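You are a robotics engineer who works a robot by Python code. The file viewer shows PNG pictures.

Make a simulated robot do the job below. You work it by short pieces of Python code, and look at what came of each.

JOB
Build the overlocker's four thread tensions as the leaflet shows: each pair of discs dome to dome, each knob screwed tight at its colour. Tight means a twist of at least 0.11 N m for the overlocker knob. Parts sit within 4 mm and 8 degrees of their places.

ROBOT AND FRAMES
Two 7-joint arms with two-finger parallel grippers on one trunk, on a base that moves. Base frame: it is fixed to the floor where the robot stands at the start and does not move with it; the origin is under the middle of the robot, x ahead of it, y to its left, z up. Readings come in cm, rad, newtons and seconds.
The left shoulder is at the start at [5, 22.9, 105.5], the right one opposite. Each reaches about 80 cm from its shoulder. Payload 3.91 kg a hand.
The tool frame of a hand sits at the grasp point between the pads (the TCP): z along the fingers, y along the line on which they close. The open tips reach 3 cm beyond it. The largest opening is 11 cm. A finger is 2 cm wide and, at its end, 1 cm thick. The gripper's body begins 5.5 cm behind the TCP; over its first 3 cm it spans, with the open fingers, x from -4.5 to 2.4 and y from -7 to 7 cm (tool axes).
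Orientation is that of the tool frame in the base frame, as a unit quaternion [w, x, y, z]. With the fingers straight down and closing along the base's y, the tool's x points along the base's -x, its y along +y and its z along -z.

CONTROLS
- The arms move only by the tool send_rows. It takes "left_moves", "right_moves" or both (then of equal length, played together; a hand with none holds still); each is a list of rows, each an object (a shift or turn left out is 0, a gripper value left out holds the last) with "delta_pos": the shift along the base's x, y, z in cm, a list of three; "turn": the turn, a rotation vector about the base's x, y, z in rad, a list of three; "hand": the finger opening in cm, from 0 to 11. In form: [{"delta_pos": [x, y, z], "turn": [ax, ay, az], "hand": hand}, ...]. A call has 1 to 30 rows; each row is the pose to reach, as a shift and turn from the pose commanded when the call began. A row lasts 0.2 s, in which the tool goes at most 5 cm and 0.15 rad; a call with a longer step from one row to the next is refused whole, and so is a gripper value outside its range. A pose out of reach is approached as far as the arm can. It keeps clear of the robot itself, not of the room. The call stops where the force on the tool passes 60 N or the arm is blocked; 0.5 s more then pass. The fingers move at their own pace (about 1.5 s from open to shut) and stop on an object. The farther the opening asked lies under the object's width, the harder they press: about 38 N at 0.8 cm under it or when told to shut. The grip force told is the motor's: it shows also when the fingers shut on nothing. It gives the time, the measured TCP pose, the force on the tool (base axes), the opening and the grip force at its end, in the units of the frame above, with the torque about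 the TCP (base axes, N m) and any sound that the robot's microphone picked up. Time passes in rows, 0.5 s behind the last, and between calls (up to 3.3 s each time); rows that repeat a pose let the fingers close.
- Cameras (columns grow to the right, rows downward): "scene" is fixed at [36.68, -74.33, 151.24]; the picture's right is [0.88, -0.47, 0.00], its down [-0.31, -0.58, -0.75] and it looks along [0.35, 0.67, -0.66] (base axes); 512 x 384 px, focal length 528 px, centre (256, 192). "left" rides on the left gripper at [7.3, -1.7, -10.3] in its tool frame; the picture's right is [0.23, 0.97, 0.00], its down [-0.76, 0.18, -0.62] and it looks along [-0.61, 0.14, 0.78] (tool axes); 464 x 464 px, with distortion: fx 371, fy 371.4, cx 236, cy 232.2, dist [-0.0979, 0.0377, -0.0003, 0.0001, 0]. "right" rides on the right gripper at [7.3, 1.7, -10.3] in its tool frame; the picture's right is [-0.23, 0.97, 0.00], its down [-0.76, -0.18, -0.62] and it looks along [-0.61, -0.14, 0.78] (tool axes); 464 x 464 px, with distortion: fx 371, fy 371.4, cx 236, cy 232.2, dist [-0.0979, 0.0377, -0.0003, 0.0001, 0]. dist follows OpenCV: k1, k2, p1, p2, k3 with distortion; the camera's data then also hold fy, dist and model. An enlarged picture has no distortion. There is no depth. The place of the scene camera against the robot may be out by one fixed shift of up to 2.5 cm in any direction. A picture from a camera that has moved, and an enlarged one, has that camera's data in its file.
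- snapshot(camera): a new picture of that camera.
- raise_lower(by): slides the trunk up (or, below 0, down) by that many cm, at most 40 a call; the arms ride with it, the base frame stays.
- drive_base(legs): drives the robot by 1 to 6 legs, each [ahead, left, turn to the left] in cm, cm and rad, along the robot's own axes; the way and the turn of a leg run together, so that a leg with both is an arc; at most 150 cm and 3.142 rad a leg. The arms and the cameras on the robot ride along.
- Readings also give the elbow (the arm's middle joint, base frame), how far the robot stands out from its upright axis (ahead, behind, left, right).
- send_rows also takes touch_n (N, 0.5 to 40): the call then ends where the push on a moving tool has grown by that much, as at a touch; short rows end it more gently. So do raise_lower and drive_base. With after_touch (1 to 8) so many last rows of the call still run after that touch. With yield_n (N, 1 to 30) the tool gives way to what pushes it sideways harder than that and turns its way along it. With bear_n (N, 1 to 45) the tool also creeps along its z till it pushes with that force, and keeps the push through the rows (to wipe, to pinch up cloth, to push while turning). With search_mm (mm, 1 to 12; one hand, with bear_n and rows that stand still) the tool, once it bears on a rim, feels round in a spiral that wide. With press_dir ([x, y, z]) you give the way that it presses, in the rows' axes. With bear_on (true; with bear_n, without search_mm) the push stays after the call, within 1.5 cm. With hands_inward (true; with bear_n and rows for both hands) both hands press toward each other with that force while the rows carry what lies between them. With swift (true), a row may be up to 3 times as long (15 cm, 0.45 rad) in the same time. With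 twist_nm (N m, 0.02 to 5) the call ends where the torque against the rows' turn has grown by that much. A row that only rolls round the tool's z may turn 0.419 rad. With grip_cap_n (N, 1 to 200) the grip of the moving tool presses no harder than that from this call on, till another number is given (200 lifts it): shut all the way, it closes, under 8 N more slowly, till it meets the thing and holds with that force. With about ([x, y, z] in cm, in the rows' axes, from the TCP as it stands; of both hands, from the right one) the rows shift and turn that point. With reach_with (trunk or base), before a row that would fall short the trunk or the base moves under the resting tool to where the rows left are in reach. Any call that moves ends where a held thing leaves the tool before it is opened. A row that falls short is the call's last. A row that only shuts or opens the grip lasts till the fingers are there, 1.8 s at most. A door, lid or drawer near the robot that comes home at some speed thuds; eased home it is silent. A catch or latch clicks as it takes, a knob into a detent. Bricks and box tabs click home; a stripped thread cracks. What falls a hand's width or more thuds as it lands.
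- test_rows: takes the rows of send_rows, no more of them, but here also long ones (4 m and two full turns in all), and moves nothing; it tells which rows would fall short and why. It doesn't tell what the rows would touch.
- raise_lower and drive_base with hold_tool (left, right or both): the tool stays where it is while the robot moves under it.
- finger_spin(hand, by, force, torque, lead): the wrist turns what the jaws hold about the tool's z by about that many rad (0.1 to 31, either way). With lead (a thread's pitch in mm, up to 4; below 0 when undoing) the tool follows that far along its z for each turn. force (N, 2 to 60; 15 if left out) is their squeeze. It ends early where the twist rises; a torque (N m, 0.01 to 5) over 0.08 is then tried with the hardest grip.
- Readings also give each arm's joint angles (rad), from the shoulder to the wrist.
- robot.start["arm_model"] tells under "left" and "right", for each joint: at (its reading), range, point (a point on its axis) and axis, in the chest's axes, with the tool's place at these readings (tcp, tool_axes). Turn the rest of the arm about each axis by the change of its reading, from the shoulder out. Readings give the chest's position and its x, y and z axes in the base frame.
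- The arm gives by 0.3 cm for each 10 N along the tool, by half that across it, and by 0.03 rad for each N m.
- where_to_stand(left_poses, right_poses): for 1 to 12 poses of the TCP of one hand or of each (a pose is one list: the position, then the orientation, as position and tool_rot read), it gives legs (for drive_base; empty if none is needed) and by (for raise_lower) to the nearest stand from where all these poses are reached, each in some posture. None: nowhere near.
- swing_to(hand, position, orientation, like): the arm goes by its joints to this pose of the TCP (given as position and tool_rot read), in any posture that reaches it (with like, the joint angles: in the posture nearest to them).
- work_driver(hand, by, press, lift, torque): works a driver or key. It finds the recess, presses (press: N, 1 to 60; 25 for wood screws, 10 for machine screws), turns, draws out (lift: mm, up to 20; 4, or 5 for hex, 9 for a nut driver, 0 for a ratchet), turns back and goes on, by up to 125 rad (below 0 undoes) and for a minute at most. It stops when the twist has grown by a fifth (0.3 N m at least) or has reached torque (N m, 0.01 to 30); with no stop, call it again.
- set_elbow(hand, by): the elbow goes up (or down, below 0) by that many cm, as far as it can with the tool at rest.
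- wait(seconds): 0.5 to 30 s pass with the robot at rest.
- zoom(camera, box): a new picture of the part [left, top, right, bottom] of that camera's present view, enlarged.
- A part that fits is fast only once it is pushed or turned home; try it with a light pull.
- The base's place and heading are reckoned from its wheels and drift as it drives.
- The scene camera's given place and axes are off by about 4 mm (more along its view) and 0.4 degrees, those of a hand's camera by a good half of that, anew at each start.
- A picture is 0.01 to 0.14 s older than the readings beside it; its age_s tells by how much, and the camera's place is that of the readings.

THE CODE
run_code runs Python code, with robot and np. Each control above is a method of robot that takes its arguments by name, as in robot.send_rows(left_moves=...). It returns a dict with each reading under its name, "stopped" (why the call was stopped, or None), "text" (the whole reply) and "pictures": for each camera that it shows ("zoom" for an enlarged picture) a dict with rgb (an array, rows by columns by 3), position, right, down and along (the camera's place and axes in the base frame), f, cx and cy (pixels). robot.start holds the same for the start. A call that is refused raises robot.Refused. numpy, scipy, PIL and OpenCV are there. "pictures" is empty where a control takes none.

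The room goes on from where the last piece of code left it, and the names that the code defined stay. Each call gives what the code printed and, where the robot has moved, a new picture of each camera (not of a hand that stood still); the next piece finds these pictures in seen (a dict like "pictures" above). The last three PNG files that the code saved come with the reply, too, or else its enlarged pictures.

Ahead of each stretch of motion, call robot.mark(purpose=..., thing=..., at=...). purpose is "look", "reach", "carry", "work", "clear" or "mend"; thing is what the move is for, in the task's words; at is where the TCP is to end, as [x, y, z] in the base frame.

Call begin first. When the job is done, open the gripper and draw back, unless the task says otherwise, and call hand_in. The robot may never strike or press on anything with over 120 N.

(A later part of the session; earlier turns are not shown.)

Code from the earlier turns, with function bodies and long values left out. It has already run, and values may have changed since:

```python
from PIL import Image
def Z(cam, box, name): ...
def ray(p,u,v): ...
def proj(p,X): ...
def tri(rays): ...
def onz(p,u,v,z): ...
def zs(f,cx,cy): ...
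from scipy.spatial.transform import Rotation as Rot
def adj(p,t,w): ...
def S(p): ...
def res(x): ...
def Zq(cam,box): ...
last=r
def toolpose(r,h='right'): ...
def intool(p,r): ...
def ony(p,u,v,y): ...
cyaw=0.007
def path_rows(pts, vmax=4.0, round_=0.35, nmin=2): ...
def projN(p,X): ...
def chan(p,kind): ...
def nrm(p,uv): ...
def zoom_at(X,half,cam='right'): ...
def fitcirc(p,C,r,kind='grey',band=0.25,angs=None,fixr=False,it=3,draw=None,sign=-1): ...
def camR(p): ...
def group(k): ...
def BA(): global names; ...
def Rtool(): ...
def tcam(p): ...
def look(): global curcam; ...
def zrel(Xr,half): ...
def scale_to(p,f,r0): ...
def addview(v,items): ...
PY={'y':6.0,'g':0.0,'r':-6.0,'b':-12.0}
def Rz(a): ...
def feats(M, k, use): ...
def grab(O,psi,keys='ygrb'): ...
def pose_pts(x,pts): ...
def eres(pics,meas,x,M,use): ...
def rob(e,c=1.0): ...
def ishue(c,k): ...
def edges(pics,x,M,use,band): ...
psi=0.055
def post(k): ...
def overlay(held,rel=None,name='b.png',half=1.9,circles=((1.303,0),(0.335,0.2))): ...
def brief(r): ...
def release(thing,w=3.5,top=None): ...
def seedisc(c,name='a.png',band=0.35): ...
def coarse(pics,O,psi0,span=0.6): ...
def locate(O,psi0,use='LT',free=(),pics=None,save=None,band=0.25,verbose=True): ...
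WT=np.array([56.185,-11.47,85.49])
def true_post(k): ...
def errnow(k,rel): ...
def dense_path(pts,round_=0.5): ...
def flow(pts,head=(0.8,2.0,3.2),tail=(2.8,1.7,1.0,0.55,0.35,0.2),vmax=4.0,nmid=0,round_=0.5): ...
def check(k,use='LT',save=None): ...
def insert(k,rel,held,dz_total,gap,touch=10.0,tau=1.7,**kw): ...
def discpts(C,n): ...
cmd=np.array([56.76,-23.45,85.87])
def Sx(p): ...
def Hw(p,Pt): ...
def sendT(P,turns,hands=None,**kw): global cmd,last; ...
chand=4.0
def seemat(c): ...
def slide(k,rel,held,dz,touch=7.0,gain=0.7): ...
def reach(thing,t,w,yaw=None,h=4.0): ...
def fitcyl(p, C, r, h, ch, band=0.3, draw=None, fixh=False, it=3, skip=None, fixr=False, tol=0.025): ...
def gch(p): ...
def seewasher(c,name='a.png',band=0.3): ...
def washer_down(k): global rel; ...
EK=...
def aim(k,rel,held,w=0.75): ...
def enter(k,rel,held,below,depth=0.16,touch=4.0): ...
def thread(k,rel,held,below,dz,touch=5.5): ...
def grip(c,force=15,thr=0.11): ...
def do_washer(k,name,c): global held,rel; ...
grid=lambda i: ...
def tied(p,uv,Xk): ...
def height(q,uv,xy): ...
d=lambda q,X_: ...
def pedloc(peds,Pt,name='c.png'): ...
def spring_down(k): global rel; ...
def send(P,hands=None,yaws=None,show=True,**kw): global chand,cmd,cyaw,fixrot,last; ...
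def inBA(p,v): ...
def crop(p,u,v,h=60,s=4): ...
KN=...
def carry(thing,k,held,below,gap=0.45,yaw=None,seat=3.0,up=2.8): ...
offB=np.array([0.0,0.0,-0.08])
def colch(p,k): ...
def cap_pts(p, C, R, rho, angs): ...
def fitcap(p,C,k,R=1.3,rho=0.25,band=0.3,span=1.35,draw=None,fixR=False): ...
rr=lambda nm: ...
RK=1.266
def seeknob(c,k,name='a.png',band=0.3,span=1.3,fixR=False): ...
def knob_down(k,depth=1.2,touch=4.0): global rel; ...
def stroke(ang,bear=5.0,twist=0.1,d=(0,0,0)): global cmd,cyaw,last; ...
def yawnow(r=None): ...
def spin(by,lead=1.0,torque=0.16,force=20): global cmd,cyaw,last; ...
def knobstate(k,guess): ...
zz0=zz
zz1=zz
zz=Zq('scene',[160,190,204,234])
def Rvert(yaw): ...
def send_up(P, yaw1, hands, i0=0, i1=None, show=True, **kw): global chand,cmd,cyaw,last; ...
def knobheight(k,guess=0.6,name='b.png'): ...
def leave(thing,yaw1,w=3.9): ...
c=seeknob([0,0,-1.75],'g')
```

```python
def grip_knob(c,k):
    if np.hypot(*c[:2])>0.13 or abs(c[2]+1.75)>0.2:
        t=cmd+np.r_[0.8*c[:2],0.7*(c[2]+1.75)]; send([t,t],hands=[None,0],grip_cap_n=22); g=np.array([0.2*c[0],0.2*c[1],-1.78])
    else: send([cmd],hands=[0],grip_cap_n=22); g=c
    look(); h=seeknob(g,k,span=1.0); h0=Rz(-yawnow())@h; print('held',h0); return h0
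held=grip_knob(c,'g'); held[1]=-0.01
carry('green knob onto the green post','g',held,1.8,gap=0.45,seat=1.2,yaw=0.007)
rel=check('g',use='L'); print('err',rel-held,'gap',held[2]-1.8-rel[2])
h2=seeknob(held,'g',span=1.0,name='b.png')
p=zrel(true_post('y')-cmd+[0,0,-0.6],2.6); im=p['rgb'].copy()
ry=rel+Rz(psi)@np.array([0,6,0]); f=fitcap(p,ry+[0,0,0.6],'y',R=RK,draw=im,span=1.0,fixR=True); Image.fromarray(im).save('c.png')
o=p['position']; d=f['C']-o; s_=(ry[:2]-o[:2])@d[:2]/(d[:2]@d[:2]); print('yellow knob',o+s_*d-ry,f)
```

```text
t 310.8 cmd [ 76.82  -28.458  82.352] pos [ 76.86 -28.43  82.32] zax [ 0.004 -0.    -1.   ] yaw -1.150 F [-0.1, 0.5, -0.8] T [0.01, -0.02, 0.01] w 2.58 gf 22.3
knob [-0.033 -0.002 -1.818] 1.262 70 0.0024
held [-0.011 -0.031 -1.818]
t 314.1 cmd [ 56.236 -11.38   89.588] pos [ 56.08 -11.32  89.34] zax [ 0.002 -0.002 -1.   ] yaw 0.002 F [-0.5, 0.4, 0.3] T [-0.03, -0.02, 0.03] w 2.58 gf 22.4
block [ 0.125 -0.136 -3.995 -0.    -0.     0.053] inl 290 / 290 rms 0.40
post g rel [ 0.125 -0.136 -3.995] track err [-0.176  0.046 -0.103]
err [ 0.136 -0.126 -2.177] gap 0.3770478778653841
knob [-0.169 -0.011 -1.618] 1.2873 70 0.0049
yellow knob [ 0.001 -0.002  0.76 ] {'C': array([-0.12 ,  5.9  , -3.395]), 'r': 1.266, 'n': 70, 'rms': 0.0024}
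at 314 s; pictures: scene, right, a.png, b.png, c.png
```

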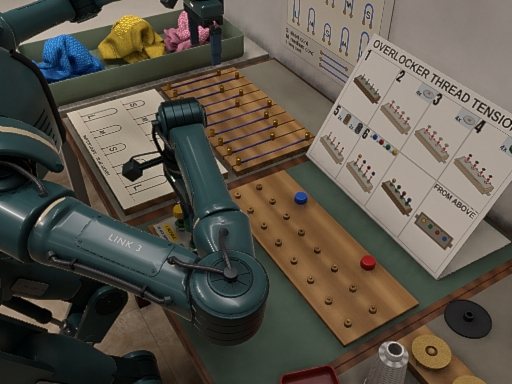

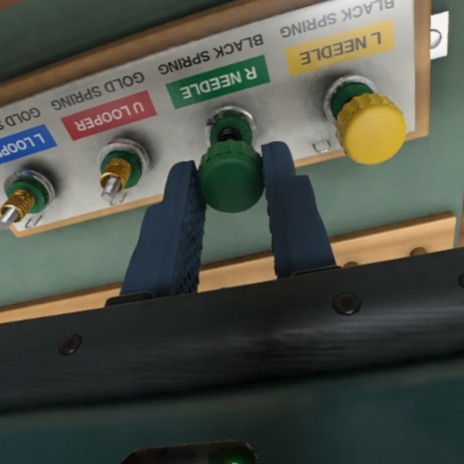

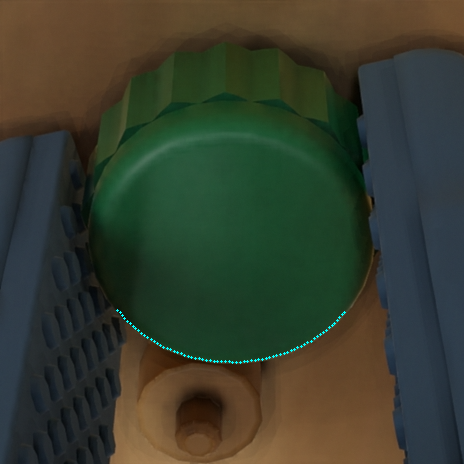

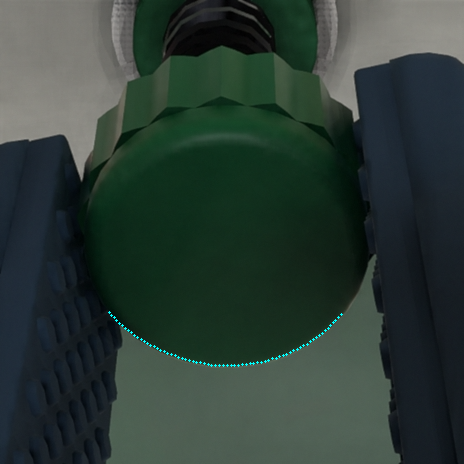

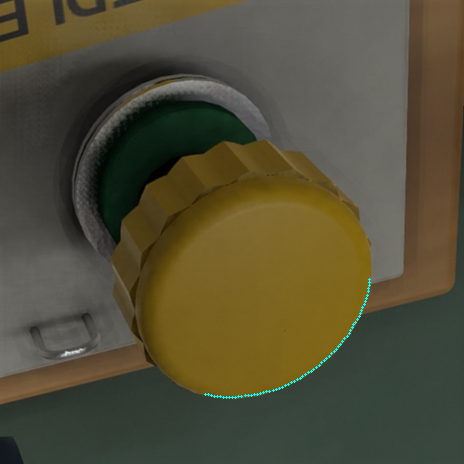

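```python
cmd+=np.array([-0.06,0.08,-0.05])
def aim(k,rel,held,w=0.5):
    return np.r_[(rel-held)[:2]+w*(errnow(k,rel)-EK[k])[:2],0]
def knob_down(k,depth=0.72,touch=4.0):
    global rel
    g=held[2]-1.8-rel[2]; d=aim(k,rel,held)
    zs_=[max(0.02,g-0.25),g-0.06,g+0.1,g+0.26,g+0.45,g+0.62,g+depth]
    send([cmd+d-[0,0,z] for z in zs_],touch_n=touch)
    rel=check(k,use='L'); dp=-(held[2]-1.8-rel[2]); print('err',rel-held,'depth',dp); return dp
dp=knob_down('g')
p=zrel(held-[0,0,0.5],2.1); Image.fromarray(p['rgb']).save('b.png')
```

```text
STOPPED stopped in row 6 (right hand): the force on the tool changed by as much as was asked; the commanded pose now lies on the row's line, as far 
t 315.8 cmd [ 56.219 -11.423  88.91 ] pos [ 56.24 -11.47  88.91] zax [ 0.002 -0.002 -1.   ] yaw 0.002 F [0.6, 0.1, 0.9] T [0.0, -0.01, -0.03] w 2.58 gf 22.2
block [ 0.004 -0.008 -3.434 -0.    -0.     0.054] inl 273 / 273 rms 0.41
post g rel [ 0.004 -0.008 -3.434] track err [-0.038 -0.039  0.014]
err [ 0.015  0.002 -1.616] depth 0.18401031457615558
at 316 s; pictures: scene, right, b.png
```

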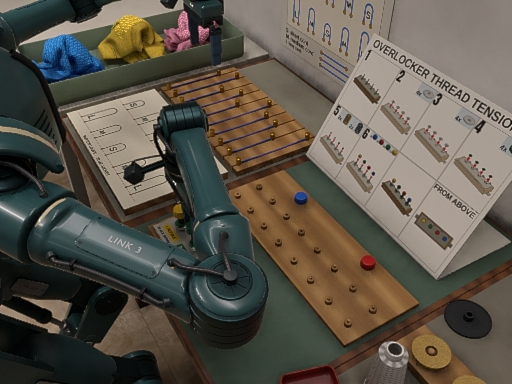

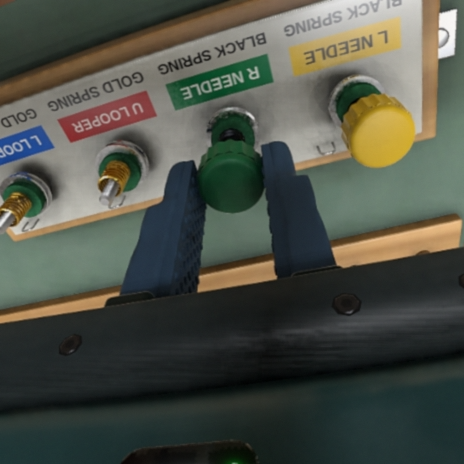

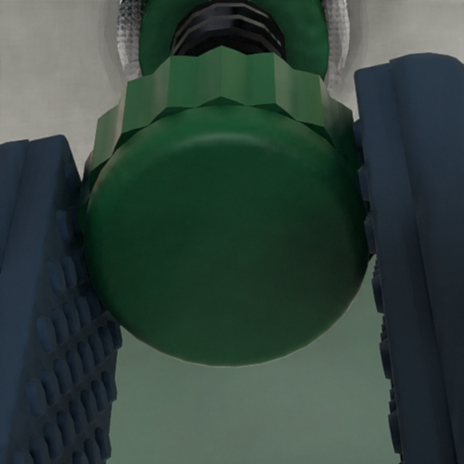

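```python
r=robot.send_rows(right_moves=[{'delta_pos':[0,0,0]}]*3,bear_n=8,search_mm=2); last=r
print(r['stopped']); cmd=np.array(r['right_position'],float); brief(r)
held[1]=-0.03
rel=check('g',use='L'); dp=-(held[2]-1.8-rel[2]); print('err',rel-held,'depth',dp)
p=zrel(held-[0,0,0.5],2.1); Image.fromarray(p['rgb']).save('b.png')
```

```text
stopped in row 3 (right hand): it sank and bears again, or is held from two sides; the commanded pose is now the measured one
t 318.8 cmd [ 56.33 -11.43  88.3 ] pos [ 56.33 -11.43  88.3 ] zax [ 0.008  0.006 -1.   ] yaw 0.004 F [-0.3, 0.8, 0.6] T [-0.06, -0.02, -0.04] w 2.58 gf 22.2
  > the right tool went since the first touch: [0.12, -0.01, -0.64]
block [-0.123  0.006 -2.776 -0.    -0.     0.055] inl 264 / 264 rms 0.42
post g rel [-0.123  0.006 -2.776] track err [-0.022 -0.046 -0.034]
err [-0.111  0.036 -0.958] depth 0.8418162335612962
at 319 s; pictures: scene, right, b.png
```

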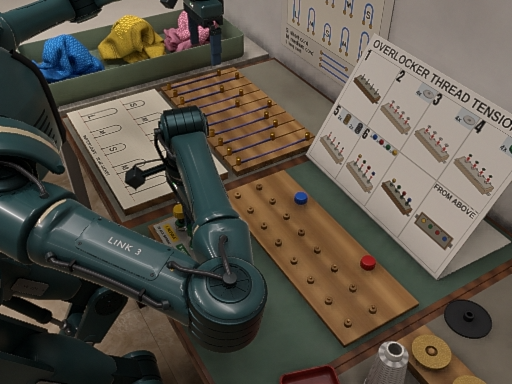

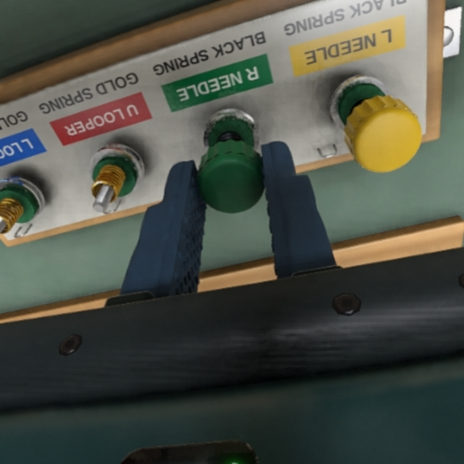

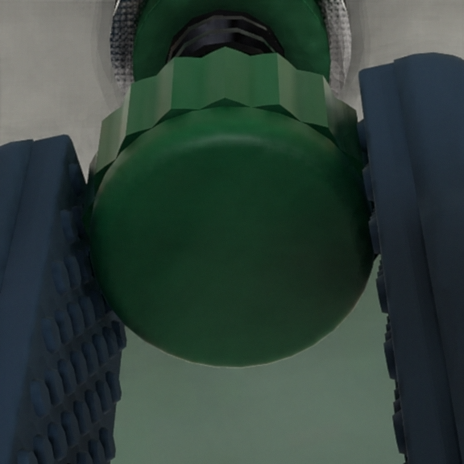

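```python
def stroke(ang,bear=None,twist=0.1,about=None,level=False,cap=None,step=0.4):
    global last,cmd,cyaw
    n=int(np.ceil(abs(ang)/step)); R0=Rtool() if last['pictures'] else toolpose(last)[1]
    tilt=Rot.from_matrix(R0@Rvert(yawnow()).T).as_rotvec()*[1,1,0] if level else np.zeros(3)
    rows=[]
    for i in range(n):
        a=min(1,(i+1)/4); Ri=Rot.from_rotvec([0,0,-ang*(i+1)/n])*Rot.from_rotvec(-tilt*a)
        rows.append({'turn':[float(x) for x in (Ri.as_rotvec() if level else [0,0,-ang*(i+1)/n])]})
    kw={}
    if bear: kw['bear_n']=bear
    if twist: kw['twist_nm']=twist
    if about is not None: kw['about']=[float(a) for a in about]
    if cap: kw['grip_cap_n']=cap
    r=robot.send_rows(right_moves=rows,**kw); last=r
    cmd=np.array(r['right_position'],float); cyaw=yawnow()
    print(r['stopped']); brief(r); print([l for l in r['text'].split('\n') if 'allow' in l]); return r
print([l for l in last['text'].split('\n') if 'allow' in l])
robot.mark(purpose='work',thing='green knob, screwed on its post',at=[float(a) for a in cmd-[0,0,0.4]])
try:
    stroke(4.4,bear=5,about=[-0.1,0,-2.7],level=True)
except robot.Refused as e:
    print('refused',e)
```

```text
["right joints allow a turn about the tool's z of: [4.712, -1.222]"]
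None
t 321.7 cmd [ 56.14 -11.26  88.21] pos [ 56.14 -11.26  88.21] zax [-0.003  0.007 -1.   ] yaw 1.886 F [-1.2, 2.2, 2.1] T [0.07, 0.02, 0.01] w 2.58 gf 22.3
["right joints allow a turn about the tool's z of: [0.349, -5.585]"]
at 322 s; pictures: scene, right
```

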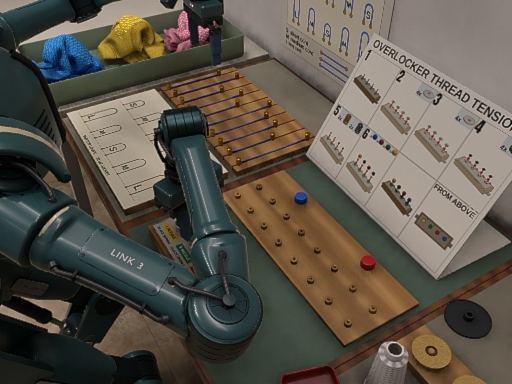

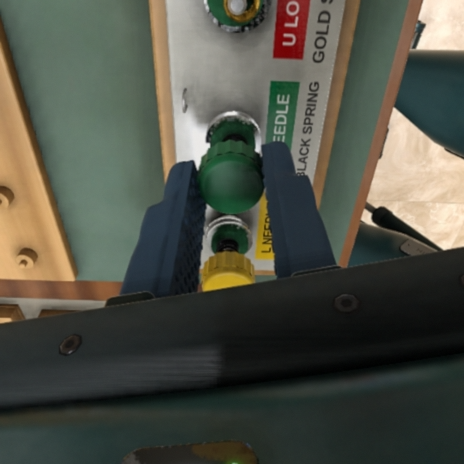

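```python
def regrip(back,shift,force=10):
    global last,cmd,cyaw
    sh=[float(a) for a in shift]; n=int(np.ceil(back/0.4))
    rows=[{'hand':3.5},{'delta_pos':sh,'turn':[0,0,0.1],'hand':3.5}]+[{'delta_pos':sh,'turn':[0,0,0.1+(back-0.1)*(i+1)/n],'hand':3.5} for i in range(n)]
    rows+=[{'delta_pos':sh,'turn':[0,0,back],'hand':0}]
    r=robot.send_rows(right_moves=rows,grip_cap_n=force); last=r
    cmd=np.array(r['right_position'],float); cyaw=yawnow(); print(r['stopped']); brief(r); print([l for l in r['text'].split('\n') if 'allow' in l])
rel=check('g',use='L')
regrip(5.35,[rel[0],rel[1],-0.1])
kh=knobheight('g',1.0)
stroke(5.4,twist=0.09)
kh=knobheight('g',0.95,name='a.png')
```

```text
block [ 0.041 -0.1   -2.723  0.    -0.     0.053] inl 117 / 117 rms 0.42
post g rel [ 0.041 -0.1   -2.723] track err [ 0.004 -0.11   0.003]
None
t 326.5 cmd [ 56.2  -11.47  87.89] pos [ 56.2  -11.47  87.89] zax [-0.001  0.002 -1.   ] yaw 0.959 F [-2.6, 1.6, -0.4] T [0.0, -0.06, 0.02] w 2.61 gf 10.4
["right joints allow a turn about the tool's z of: [5.76, -0.175]"]
block [ 0.018  0.031 -2.438 -0.    -0.     0.055] inl 138 / 138 rms 0.25
post g rel [ 0.018  0.031 -2.438] track err [-0.033 -0.031  0.038]
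knob g top over tip 1.071 side [-0.003  0.004] 70
None
t 329.9 cmd [ 56.18 -11.43  87.68] pos [ 56.18 -11.43  87.68] zax [-0.003  0.002 -1.   ] yaw 1.832 F [-2.8, -0.7, 0.0] T [0.0, -0.04, 0.0] w 2.61 gf 9.9
["right joints allow a turn about the tool's z of: [0.349, -5.585]"]
block [-0.009  0.033 -2.331 -0.001  0.     0.053] inl 112 / 118 rms 0.82
post g rel [-0.009  0.033 -2.331] track err [ 0.014 -0.073  0.141]
knob g top over tip 0.966 side [-0.004 -0.   ] 68
at 330 s; pictures: scene, right, b.png, a.png
```

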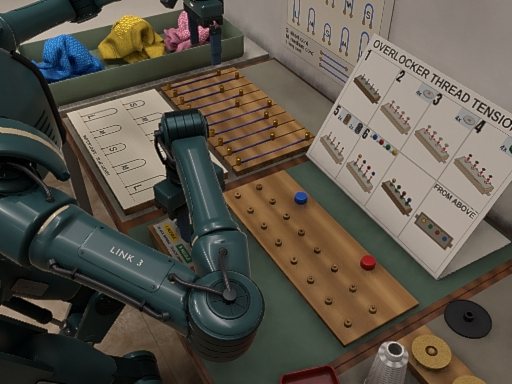

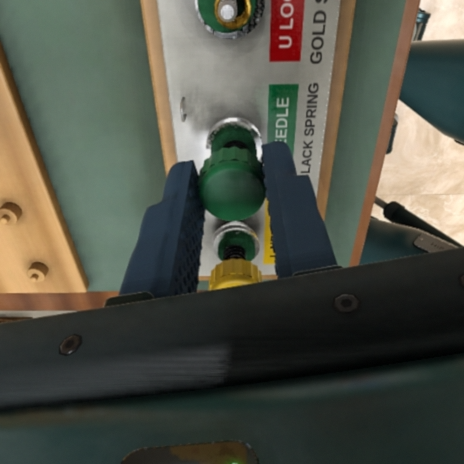

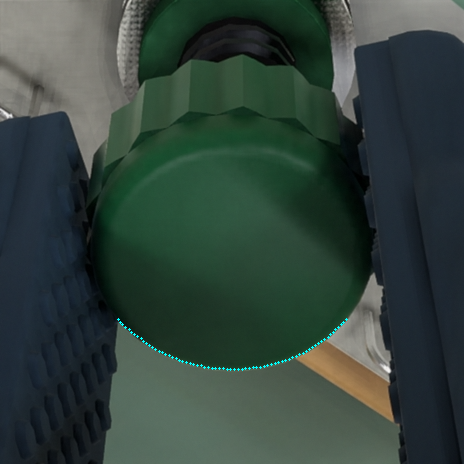

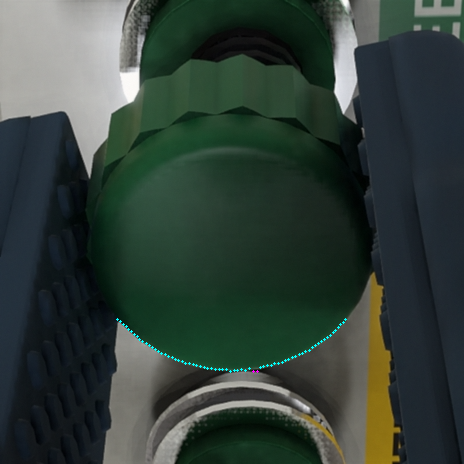

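```python
rel=check('g',use='L')
regrip(5.4,[0.5*rel[0],0.5*rel[1],0.05])
stroke(5.4,twist=0.09)
kh=knobheight('g',0.87,name='a.png')
left=(kh-0.76)/0.1*2*np.pi; print('rad left',left)
if not last['stopped'] and left>5.5:
    a=min(5.4,left-2.8)
    rel=check('g',use='L')
    regrip(5.4,[0.5*rel[0],0.5*rel[1],-0.03])
    stroke(a,twist=0.09)
    kh=knobheight('g',0.8,name='b.png')
```

```text
block [-0.004  0.026 -2.303 -0.001  0.     0.053] inl 110 / 117 rms 0.82
post g rel [-0.004  0.026 -2.303] track err [ 0.009 -0.066  0.113]
None
t 334.6 cmd [ 56.24 -11.3   88.03] pos [ 56.24 -11.3   88.03] zax [ 0.003 -0.001 -1.   ] yaw 0.958 F [0.3, 0.9, -0.1] T [0.05, 0.0, 0.0] w 2.62 gf 10.0
["right joints allow a turn about the tool's z of: [5.76, -0.175]"]
None
t 338.3 cmd [ 56.21 -11.4   87.87] pos [ 56.21 -11.4   87.87] zax [ 0.     0.007 -1.   ] yaw 1.837 F [1.1, 3.4, -2.1] T [0.07, -0.02, -0.04] w 2.62 gf 9.6
["right joints allow a turn about the tool's z of: [0.349, -5.585]"]
block [ 0.02  -0.005 -2.365 -0.001  0.     0.052] inl 98 / 107 rms 0.88
post g rel [ 0.02  -0.005 -2.365] track err [-0.045 -0.065 -0.015]
knob g top over tip 0.864 side [-0.011 -0.   ] 69
rad left 6.532657775264702
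block [ 0.019 -0.007 -2.383 -0.001  0.     0.052] inl 99 / 103 rms 0.96
post g rel [ 0.019 -0.007 -2.383] track err [-0.044 -0.063  0.003]
None
t 344.0 cmd [ 56.17 -11.39  88.03] pos [ 56.17 -11.39  88.03] zax [ 0.    -0.004 -1.   ] yaw 0.959 F [-1.9, 0.7, 2.0] T [-0.06, 0.06, 0.02] w 2.64 gf 7.1
["right joints allow a turn about the tool's z of: [5.76, -0.175]"]
None
t 346.4 cmd [ 56.1  -11.52  87.99] pos [ 56.1  -11.52  87.99] zax [-0.003  0.006 -1.   ] yaw -2.778 F [-2.8, 0.8, 1.8] T [-0.03, 0.08, 0.04] w 2.64 gf 7.2
["right joints allow a turn about the tool's z of: [1.92, -4.014]"]
block [-0.006  0.024 -2.564  0.     0.     0.055] inl 114 / 127 rms 0.51
post g rel [-0.006  0.024 -2.564] track err [0.091 0.026 0.064]
knob g top over tip 0.836 side [-0.001  0.01 ] 70
at 346 s; pictures: scene, right, a.png, b.png
```

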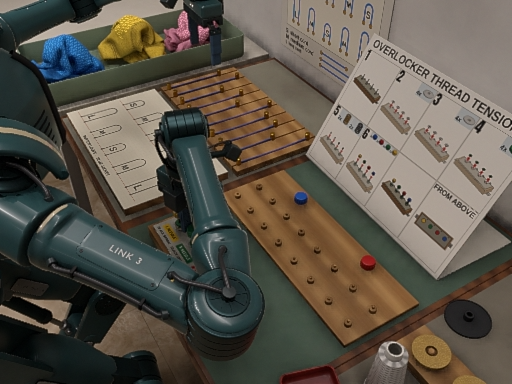

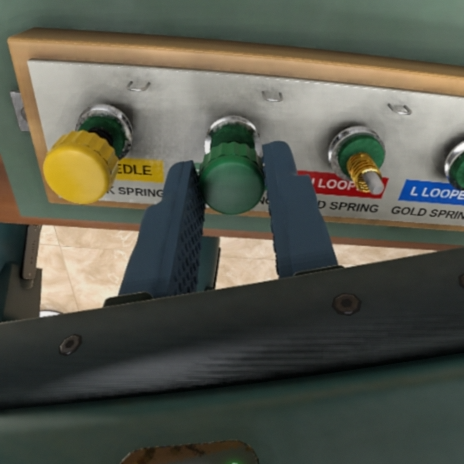

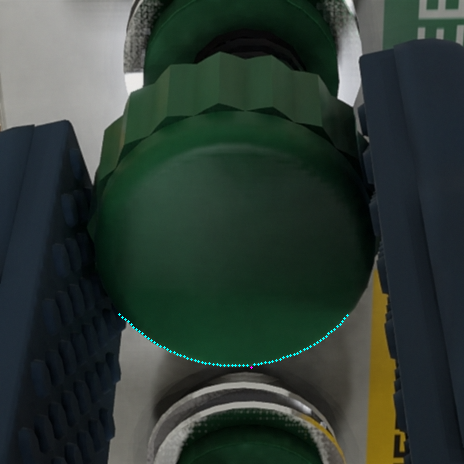

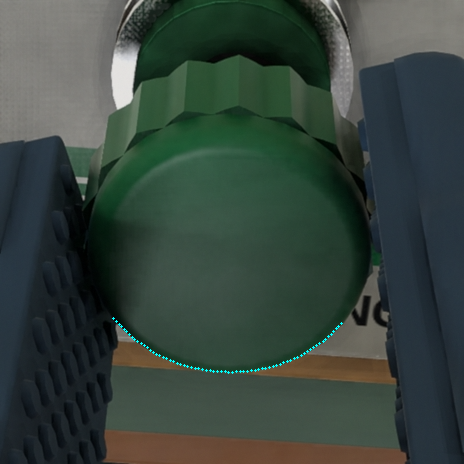

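```python
last=robot.send_rows(right_moves=[{'hand':0}],grip_cap_n=30)
spin(12,torque=0.16)
kh=knobheight('g',0.76,name='b.png')
```

```text
the twist at the wrist rose to the torque asked for
t 380.4 cmd [ 56.15 -11.42  87.84] pos [ 56.15 -11.42  87.84] zax [-0.009  0.005 -1.   ] yaw -2.257 F [0.1, 0.3, -0.5] T [-0.02, 0.03, -0.03] w 4.06 gf 0.1
  > fingers rolled: 6.37
  > strokes: 5
  > stopped: the twist at the wrist rose to the torque asked for
[]
block [-0.054 -0.019 -2.366  0.    -0.     0.055] inl 93 / 95 rms 0.48
post g rel [-0.054 -0.019 -2.366] track err [ 0.089 -0.031  0.016]
knob g top over tip 0.708 side [-0.     0.001] 70
at 380 s; pictures: scene, right, b.png
```

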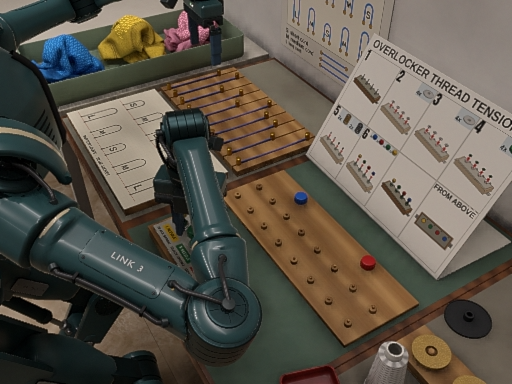

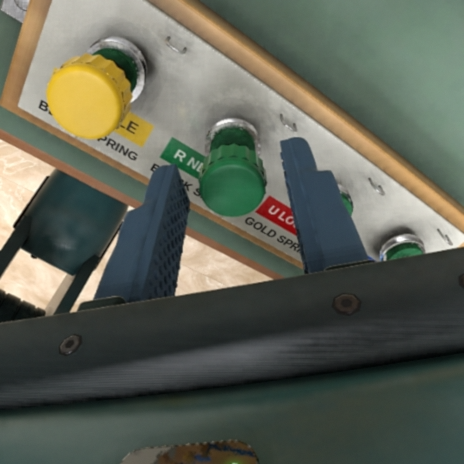

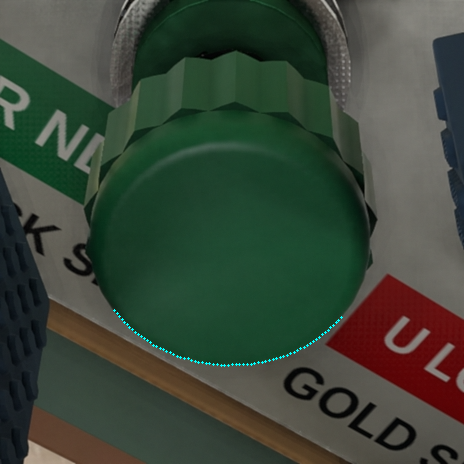

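```python
def other_knob(k,rel_k,k0,name='c.png'):
    ry=rel_k+Rz(psi)@np.array([0,PY[k]-PY[k0],0]); p=zrel(ry+[0,0,-0.4],2.6); im=p['rgb'].copy()
    f=fitcap(p,ry+[0,0,0.75],k,R=RK,draw=im,span=1.0,fixR=True); Image.fromarray(im).save(name)
    o=p['position']; d=f['C']-o; s_=(ry[:2]-o[:2])@d[:2]/(d[:2]@d[:2]); print(k,'knob',o+s_*d-ry,f['n'])
other_knob('y',check('g',use='L'),'g')
leave('green knob',-0.9)
reach('red knob',KN['r']+[0,0,1.78]-offB,3.9,yaw=-0.8)
print(last['right_elbow'])
c=seeknob([0,0,-1.75],'r')
```

```text
block [-0.055 -0.019 -2.369  0.    -0.     0.055] inl 93 / 95 rms 0.48
post g rel [-0.055 -0.019 -2.369] track err [ 0.09  -0.031  0.019]
y knob [0.001 0.003 0.708] 64
t 381.6 cmd [ 56.15 -11.42  90.63] pos [ 56.26 -11.4   90.7 ] zax [-0.003  0.    -1.   ] yaw -1.755 F [-0.1, 0.0, 0.3] T [0.01, 0.02, -0.02] w 3.92 gf 0.0
t 384.6 cmd [ 82.43 -27.77  82.44] pos [ 82.53 -27.86  82.41] zax [ 0.001  0.002 -1.   ] yaw -0.801 F [-0.1, -0.3, -0.4] T [0.05, 0.03, -0.03] w 3.92 gf 0.0
[53.61, -35.69, 101.86]
knob [-0.244 -0.056 -1.773] 1.2636 70 0.002
at 385 s; pictures: scene, right, c.png, a.png
```

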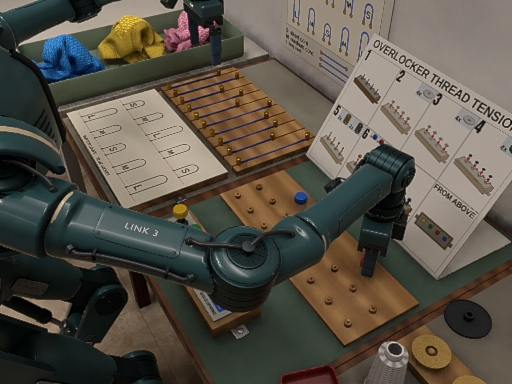

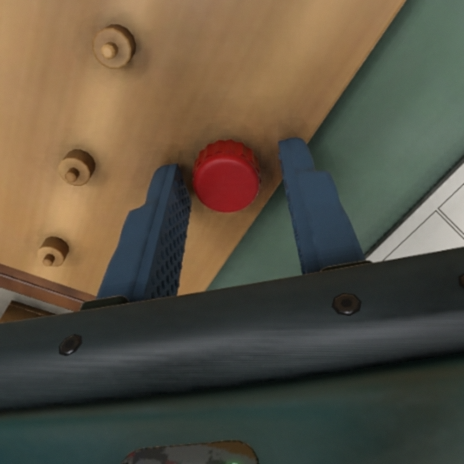

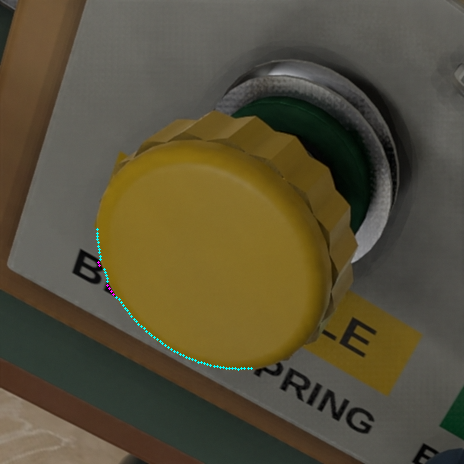

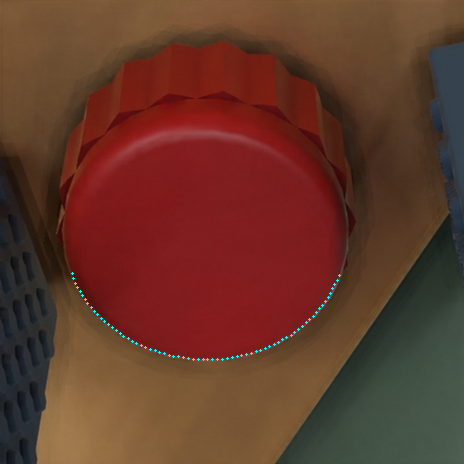

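```python
cmd+=np.array([0.12,0.0,0.03])
held=grip_knob(c,'r')
carry('red knob onto the red post','r',held,1.8,gap=0.45,seat=1.2,yaw=0.007)
rel=check('r',use='L'); h2=seeknob(held,'r',span=1.0,name='b.png')
held=0.5*(held+h2); print('err',rel-held,'gap',held[2]-1.8-rel[2])
dp=knob_down('r',touch=6)
```

```text
t 385.9 cmd [ 82.355 -27.815  82.454] pos [ 82.46 -28.    82.36] zax [ 0.001  0.002 -1.   ] yaw -0.801 F [0.0, 0.3, 0.1] T [-0.02, 0.01, 0.03] w 2.57 gf 22.0
knob [-0.039  0.009 -1.8  ] 1.2639 70 0.0021
held [-0.034 -0.022 -1.8  ]
t 389.3 cmd [ 56.589 -17.359  89.57 ] pos [ 56.55 -17.35  89.49] zax [-0.002 -0.    -1.   ] yaw 0.006 F [-1.0, -0.1, -0.2] T [-0.01, 0.0, 0.0] w 2.57 gf 21.3
block [-0.388  5.933 -4.002 -0.001 -0.     0.055] inl 236 / 244 rms 0.48
post r rel [-0.06  -0.058 -3.995] track err [-0.014 -0.044 -0.085]
knob [-0.048 -0.021 -1.792] 1.2668 70 0.0028
err [-0.019 -0.037 -2.198] gap 0.3984233540008164
t 391.0 cmd [ 56.558 -17.378  88.452] pos [ 56.54 -17.34  88.46] zax [ 0.002 -0.002 -1.   ] yaw 0.006 F [2.3, -1.7, 0.5] T [-0.09, -0.04, -0.01] w 2.57 gf 22.2
block [-0.361  5.941 -3.064 -0.001 -0.     0.054] inl 240 / 244 rms 0.56
post r rel [-0.034 -0.05  -3.056] track err [-0.008 -0.033  0.094]
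err [ 0.007 -0.029 -1.26 ] depth 0.5403236380964276
at 391 s; pictures: scene, right, a.png, b.png
```

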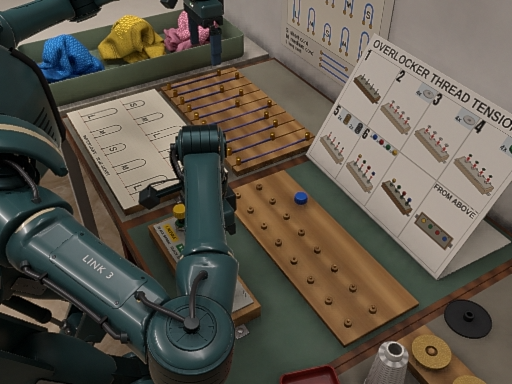

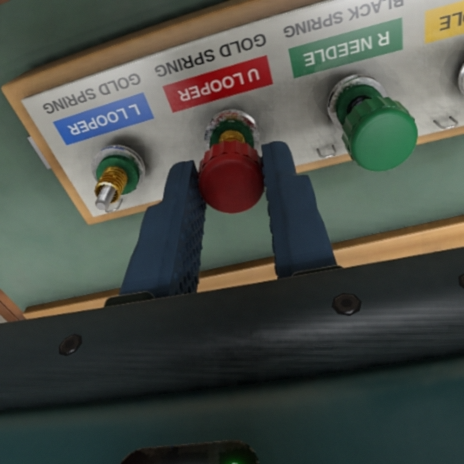

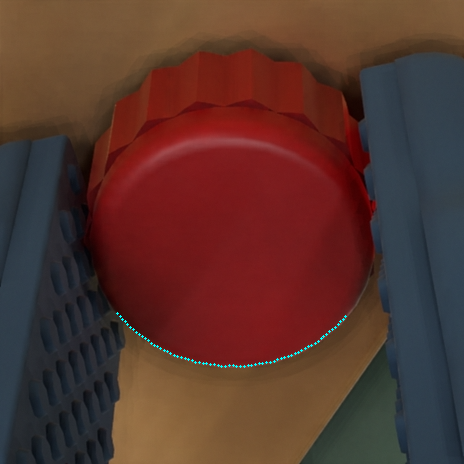

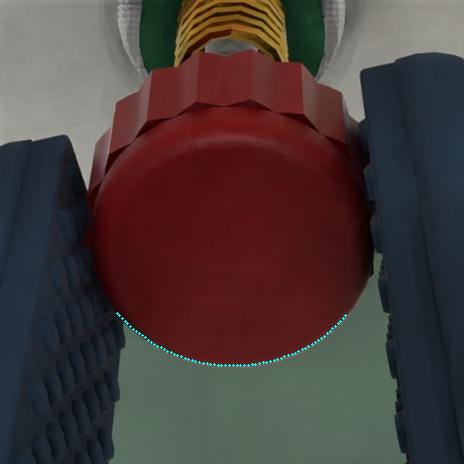

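```python
def allow():
    l=[l for l in last['text'].split('\n') if 'right joints allow' in l]
    return eval(l[0].split(':')[1]) if l else None
def rundown(k,name):
    global rel
    robot.mark(purpose='work',thing='%s knob, screwed on its post'%name,at=[float(a) for a in cmd-[0,0,0.6]])
    stroke(min(allow()[0]-0.25,4.6),bear=5,about=[rel[0],rel[1],-2.7])
    assert not last['stopped']
    kh=knobheight(k,1.07)
    for i in range(3):
        left=(kh-0.72)/0.1*2*np.pi; print('rad left',left)
        if left<4.5 or kh>1.16: break
        r_=check(k,use='L'); back=min(-allow()[1]-0.2,5.5)
        regrip(back,[0.7*r_[0],0.7*r_[1],np.clip(0.7*(r_[2]+kh+1.62),-0.15,0.15)])
        stroke(min(5.5,allow()[0]-0.2,left-2.5),twist=0.09)
        kh=knobheight(k,kh-0.08)
        if last['stopped']: break
    return kh
kh=rundown('r','red')
```

```text
None
t 394.1 cmd [ 56.51 -17.29  88.26] pos [ 56.51 -17.29  88.26] zax [ 0.004 -0.004 -1.   ] yaw 1.692 F [4.7, 1.1, 4.7] T [-0.02, 0.03, -0.02] w 2.57 gf 21.4
["right joints allow a turn about the tool's z of: [0.349, -5.585]"]
block [-0.285  5.91  -2.774 -0.     0.     0.053] inl 93 / 93 rms 0.32
post r rel [ 0.034 -0.082 -2.773] track err [-0.029 -0.089  0.003]
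knob r top over tip 1.056 side [-0.007  0.001] 70
rad left 21.115187172702026
block [-0.287  5.912 -2.783  0.     0.     0.053] inl 93 / 93 rms 0.30
post r rel [ 0.033 -0.079 -2.783] track err [-0.029 -0.092  0.013]
None
t 399.3 cmd [ 56.36 -17.47  87.98] pos [ 56.36 -17.47  87.98] zax [ 0.002  0.001 -1.   ] yaw 0.793 F [2.6, -1.4, 0.3] T [0.01, 0.0, -0.01] w 2.61 gf 9.8
["right joints allow a turn about the tool's z of: [5.76, -0.175]"]
None
t 402.5 cmd [ 56.46 -17.45  87.96] pos [ 56.46 -17.45  87.96] zax [ 0.003 -0.003 -1.   ] yaw 1.574 F [3.7, 0.0, 0.0] T [0.0, -0.07, 0.02] w 2.57 gf 10.0
["right joints allow a turn about the tool's z of: [0.175, -5.76]"]
block [-0.303  6.022 -2.411  0.     0.     0.054] inl 90 / 90 rms 0.26
post r rel [ 0.019  0.031 -2.411] track err [ 0.036 -0.042 -0.059]
knob r top over tip 0.964 side [-0.008  0.002] 70
rad left 15.33724784054734
block [-0.301  6.021 -2.409  0.     0.     0.054] inl 90 / 90 rms 0.27
post r rel [ 0.02   0.03  -2.409] track err [ 0.035 -0.041 -0.061]
None
t 407.5 cmd [ 56.51 -17.56  88.13] pos [ 56.51 -17.56  88.13] zax [-0.002  0.004 -1.   ] yaw 0.790 F [-1.3, -0.6, -0.1] T [-0.01, -0.04, -0.02] w 2.57 gf 9.7
["right joints allow a turn about the tool's z of: [5.76, -0.175]"]
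None
t 410.8 cmd [ 56.48 -17.54  88.18] pos [ 56.48 -17.54  88.18] zax [ 0.003 -0.003 -1.   ] yaw 1.568 F [4.0, -1.0, 0.5] T [0.01, -0.05, 0.01] w 2.57 gf 9.8
["right joints allow a turn about the tool's z of: [0.175, -5.76]"]
block [-0.303  6.083 -2.618  0.     0.     0.054] inl 88 / 88 rms 0.23
post r rel [ 0.019  0.092 -2.619] track err [ 0.016 -0.013 -0.071]
knob r top over tip 0.876 side [-0.006  0.001] 70
rad left 9.82695682134465
block [-0.303  6.084 -2.621  0.     0.     0.054] inl 88 / 88 rms 0.24
post r rel [ 0.019  0.093 -2.622] track err [ 0.016 -0.013 -0.068]
None
t 415.5 cmd [ 56.52 -17.38  88.06] pos [ 56.52 -17.38  88.06] zax [ 0.004 -0.005 -1.   ] yaw 0.793 F [4.8, -3.1, -0.2] T [0.02, -0.04, 0.01] w 2.61 gf 8.9
["right joints allow a turn about the tool's z of: [5.76, -0.175]"]
None
t 418.8 cmd [ 56.46 -17.4   87.99] pos [ 56.46 -17.4   87.99] zax [ 0.003 -0.    -1.   ] yaw 1.565 F [4.8, -4.3, -0.6] T [-0.17, 0.02, 0.03] w 2.61 gf 9.3
["right joints allow a turn about the tool's z of: [0.175, -5.76]"]
block [-0.286  6.03  -2.509  0.     0.     0.052] inl 91 / 91 rms 0.27
post r rel [ 0.025  0.038 -2.509] track err [ 0.03  -0.099  0.009]
knob r top over tip 0.779 side [-0.009  0.002] 70
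at 419 s; pictures: scene, right, b.png
```

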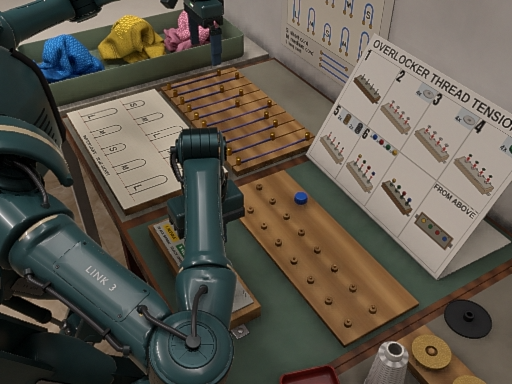

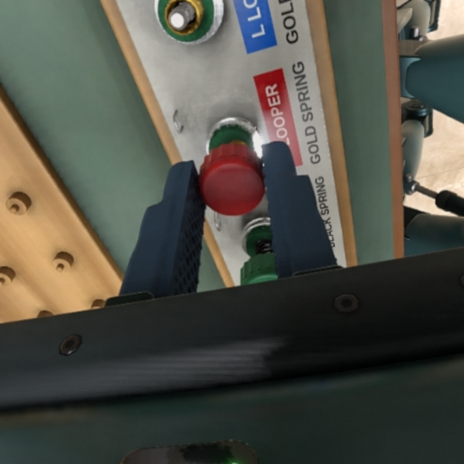

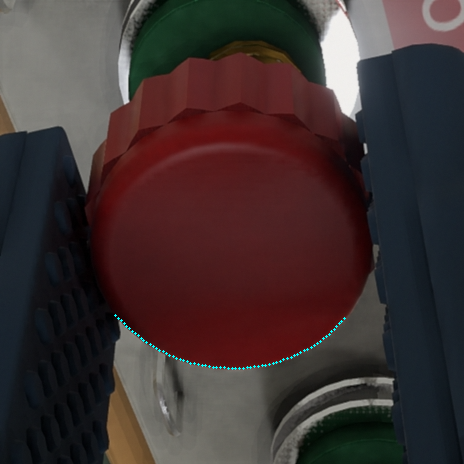

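```python
def tighten(k):
    global last
    F=np.array(last['right_contact_force']); d=np.clip(0.015*F[:2],-0.1,0.1)
    last=robot.send_rows(right_moves=[{'delta_pos':[float(d[0]),float(d[1]),0],'hand':0}],grip_cap_n=30)
    spin(12,torque=0.16)
    return knobheight(k,0.72,name='b.png')
kh=tighten('r')
other_knob('g',check('r',use='L'),'r')
```

```text
the twist at the wrist rose to the torque asked for
t 451.4 cmd [ 56.56 -17.26  87.92] pos [ 56.56 -17.26  87.92] zax [ 0.  0. -1.] yaw -2.368 F [-0.6, 0.0, -0.6] T [0.0, 0.0, 0.0] w 4.0 gf 0.0
  > fingers rolled: 4.625
  > strokes: 4
  > stopped: the twist at the wrist rose to the torque asked for
[]
block [-0.395  5.949 -2.429  0.    -0.     0.055] inl 103 / 103 rms 0.31
post r rel [-0.063 -0.042 -2.43 ] track err [ 0.018 -0.159 -0.   ]
knob r top over tip 0.732 side [ 0.008 -0.013] 70
block [-0.395  5.95  -2.431 -0.    -0.     0.055] inl 105 / 105 rms 0.33
post r rel [-0.063 -0.041 -2.431] track err [ 0.018 -0.16   0.001]
g knob [-0.002 -0.008  0.735] 67
at 451 s; pictures: scene, right, b.png, c.png
```

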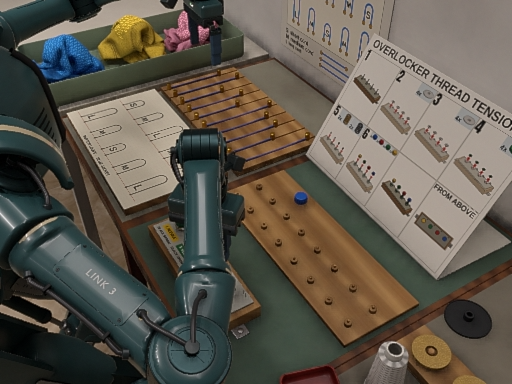

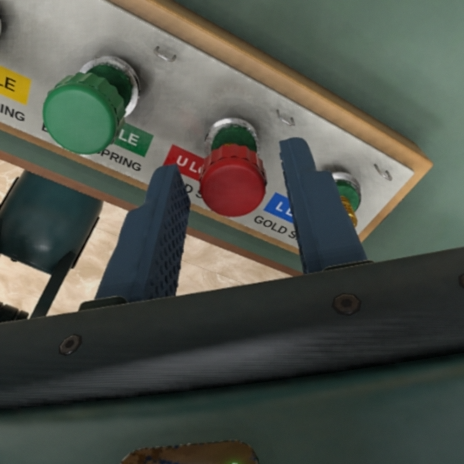

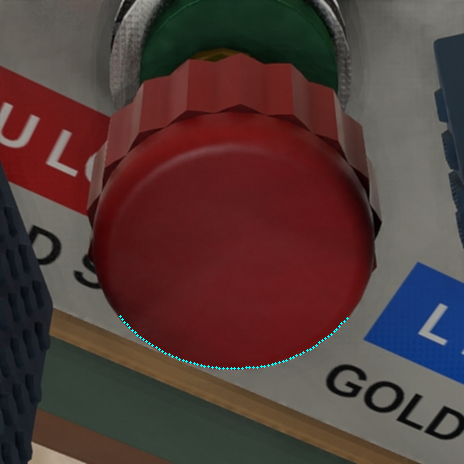

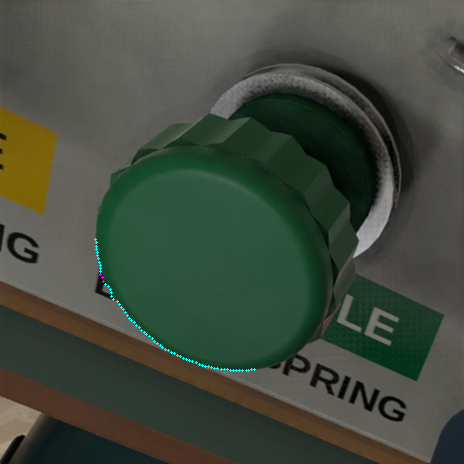

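```python
cmd=np.array([56.59,-17.37,87.93])
leave('red knob',-0.9)
reach('blue knob',KN['b']+[-0.05,0,1.78]-offB,3.9,yaw=-0.8)
print(last['right_elbow'])
c=seeknob([0,0,-1.75],'b')
```

```text
t 452.7 cmd [ 56.59 -17.37  90.63] pos [ 56.23 -17.4   90.71] zax [ 0.004  0.001 -1.   ] yaw -1.872 F [0.4, 0.1, 0.0] T [-0.04, 0.01, 0.0] w 3.88 gf 0.0
t 455.4 cmd [80.82 -7.35 82.44] pos [80.73 -7.32 82.54] zax [-0.003  0.003 -1.   ] yaw -0.806 F [0.0, 0.3, -0.4] T [0.04, 0.01, 0.01] w 3.88 gf 0.1
[58.07, -27.13, 101.65]
knob [ 0.002 -0.134 -1.882] 1.2523 70 0.0021
at 455 s; pictures: scene, right, a.png
```

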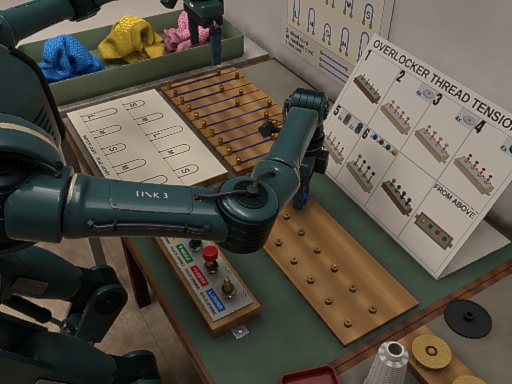

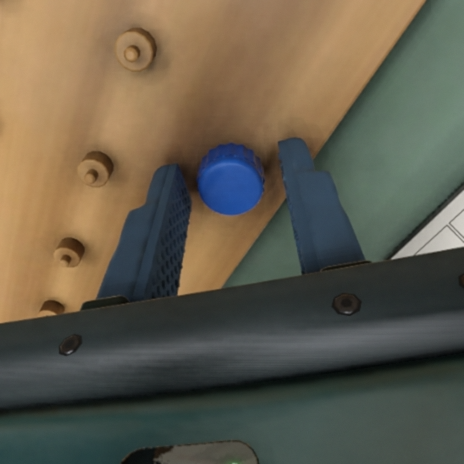

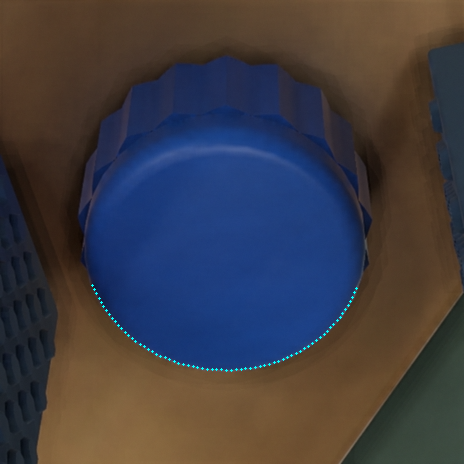

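```python
held=grip_knob(c,'b')
carry('blue knob onto the blue post','b',held,1.8,gap=0.45,seat=1.2,yaw=0.007)
rel=check('b',use='L'); h2=seeknob(held,'b',span=1.0,name='b.png')
held=0.5*(held+h2); print('err',rel-held,'gap',held[2]-1.8-rel[2])
dp=knob_down('b',touch=6)
```

```text
t 456.8 cmd [80.822 -7.457 82.347] pos [80.7  -7.58 82.38] zax [-0.003  0.003 -1.   ] yaw -0.806 F [0.6, -0.7, 0.6] T [-0.04, 0.03, -0.02] w 2.59 gf 22.2
knob [ 0.06  -0.09  -1.776] 1.2664 70 0.0027
held [ 0.106 -0.019 -1.776]
t 460.3 cmd [ 56.778 -23.353  89.546] pos [ 56.74 -23.36  89.62] zax [-0.004  0.004 -1.   ] yaw 0.008 F [-0.4, 0.0, -0.1] T [-0.02, 0.02, -0.02] w 2.59 gf 22.2
block [-0.539 11.888 -4.04  -0.    -0.     0.054] inl 191 / 191 rms 0.49
post b rel [ 0.11  -0.095 -4.038] track err [-0.044 -0.004 -0.018]
knob [ 0.079 -0.004 -1.734] 1.2704 70 0.0031
err [ 0.017 -0.083 -2.283] gap 0.4831138337533485
STOPPED stopped in row 6 (right hand): the force on the tool changed by as much as was asked; the commanded pose now lies on the row's line, as far 
t 462.0 cmd [ 56.784 -23.394  88.99 ] pos [ 56.74 -23.34  88.99] zax [-0.004  0.004 -1.   ] yaw 0.008 F [0.2, -0.1, 0.7] T [0.0, 0.0, -0.03] w 2.59 gf 22.0
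block [-0.523 11.867 -3.471 -0.    -0.     0.054] inl 192 / 193 rms 0.45
post b rel [ 0.13  -0.115 -3.47 ] track err [-0.069  0.057 -0.03 ]
err [ 0.037 -0.104 -1.715] depth 0.08548042626208918
at 462 s; pictures: scene, right, a.png, b.png
```

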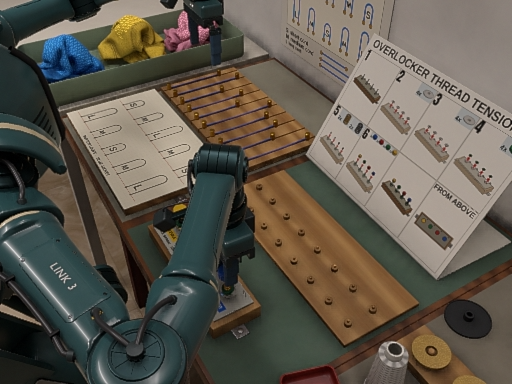

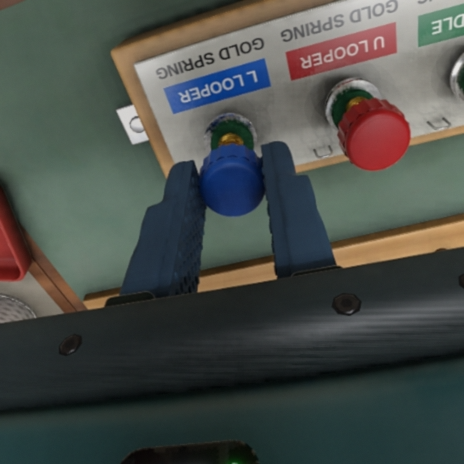

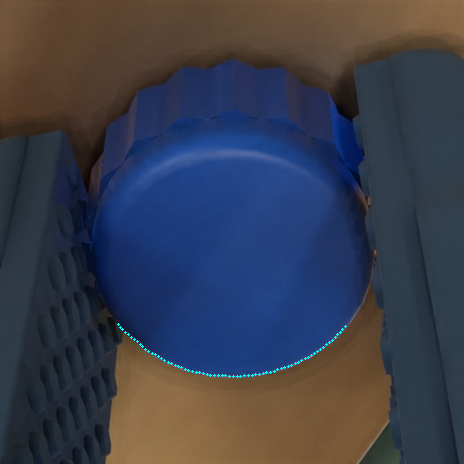

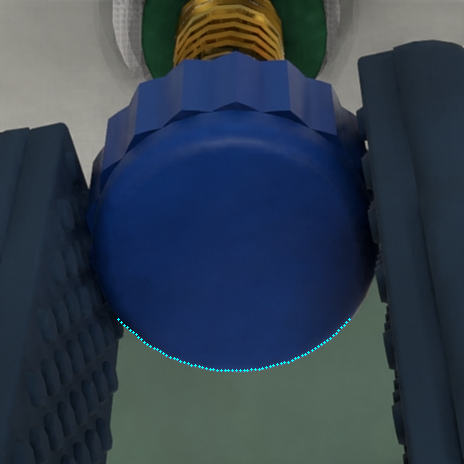

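```python
d=np.r_[0.9*(rel-held)[:2],0]; fixrot=np.array([-0.003,-0.003,0])
send([cmd+d-[0,0,z] for z in (0.0,0.1,0.25,0.42,0.58,0.68)],touch_n=7)
rel=check('b',use='L'); dp=-(held[2]-1.8-rel[2]); print('err',rel-held,'depth',dp)
```

```text
t 463.4 cmd [ 56.817 -23.487  88.31 ] pos [ 56.72 -23.39  88.38] zax [ 0.004  0.002 -1.   ] yaw 0.006 F [0.6, 0.9, -1.8] T [0.03, -0.02, -0.04] w 2.59 gf 22.6
block [-0.591 11.984 -2.806  0.    -0.     0.054] inl 185 / 187 rms 0.53
post b rel [ 0.052  0.001 -2.807] track err [-0.024  0.034 -0.013]
err [-0.041  0.012 -1.051] depth 0.7486206319407462
at 463 s; pictures: scene, right, 874_zoom.png, 875_zoom.png, 876_zoom.png
```

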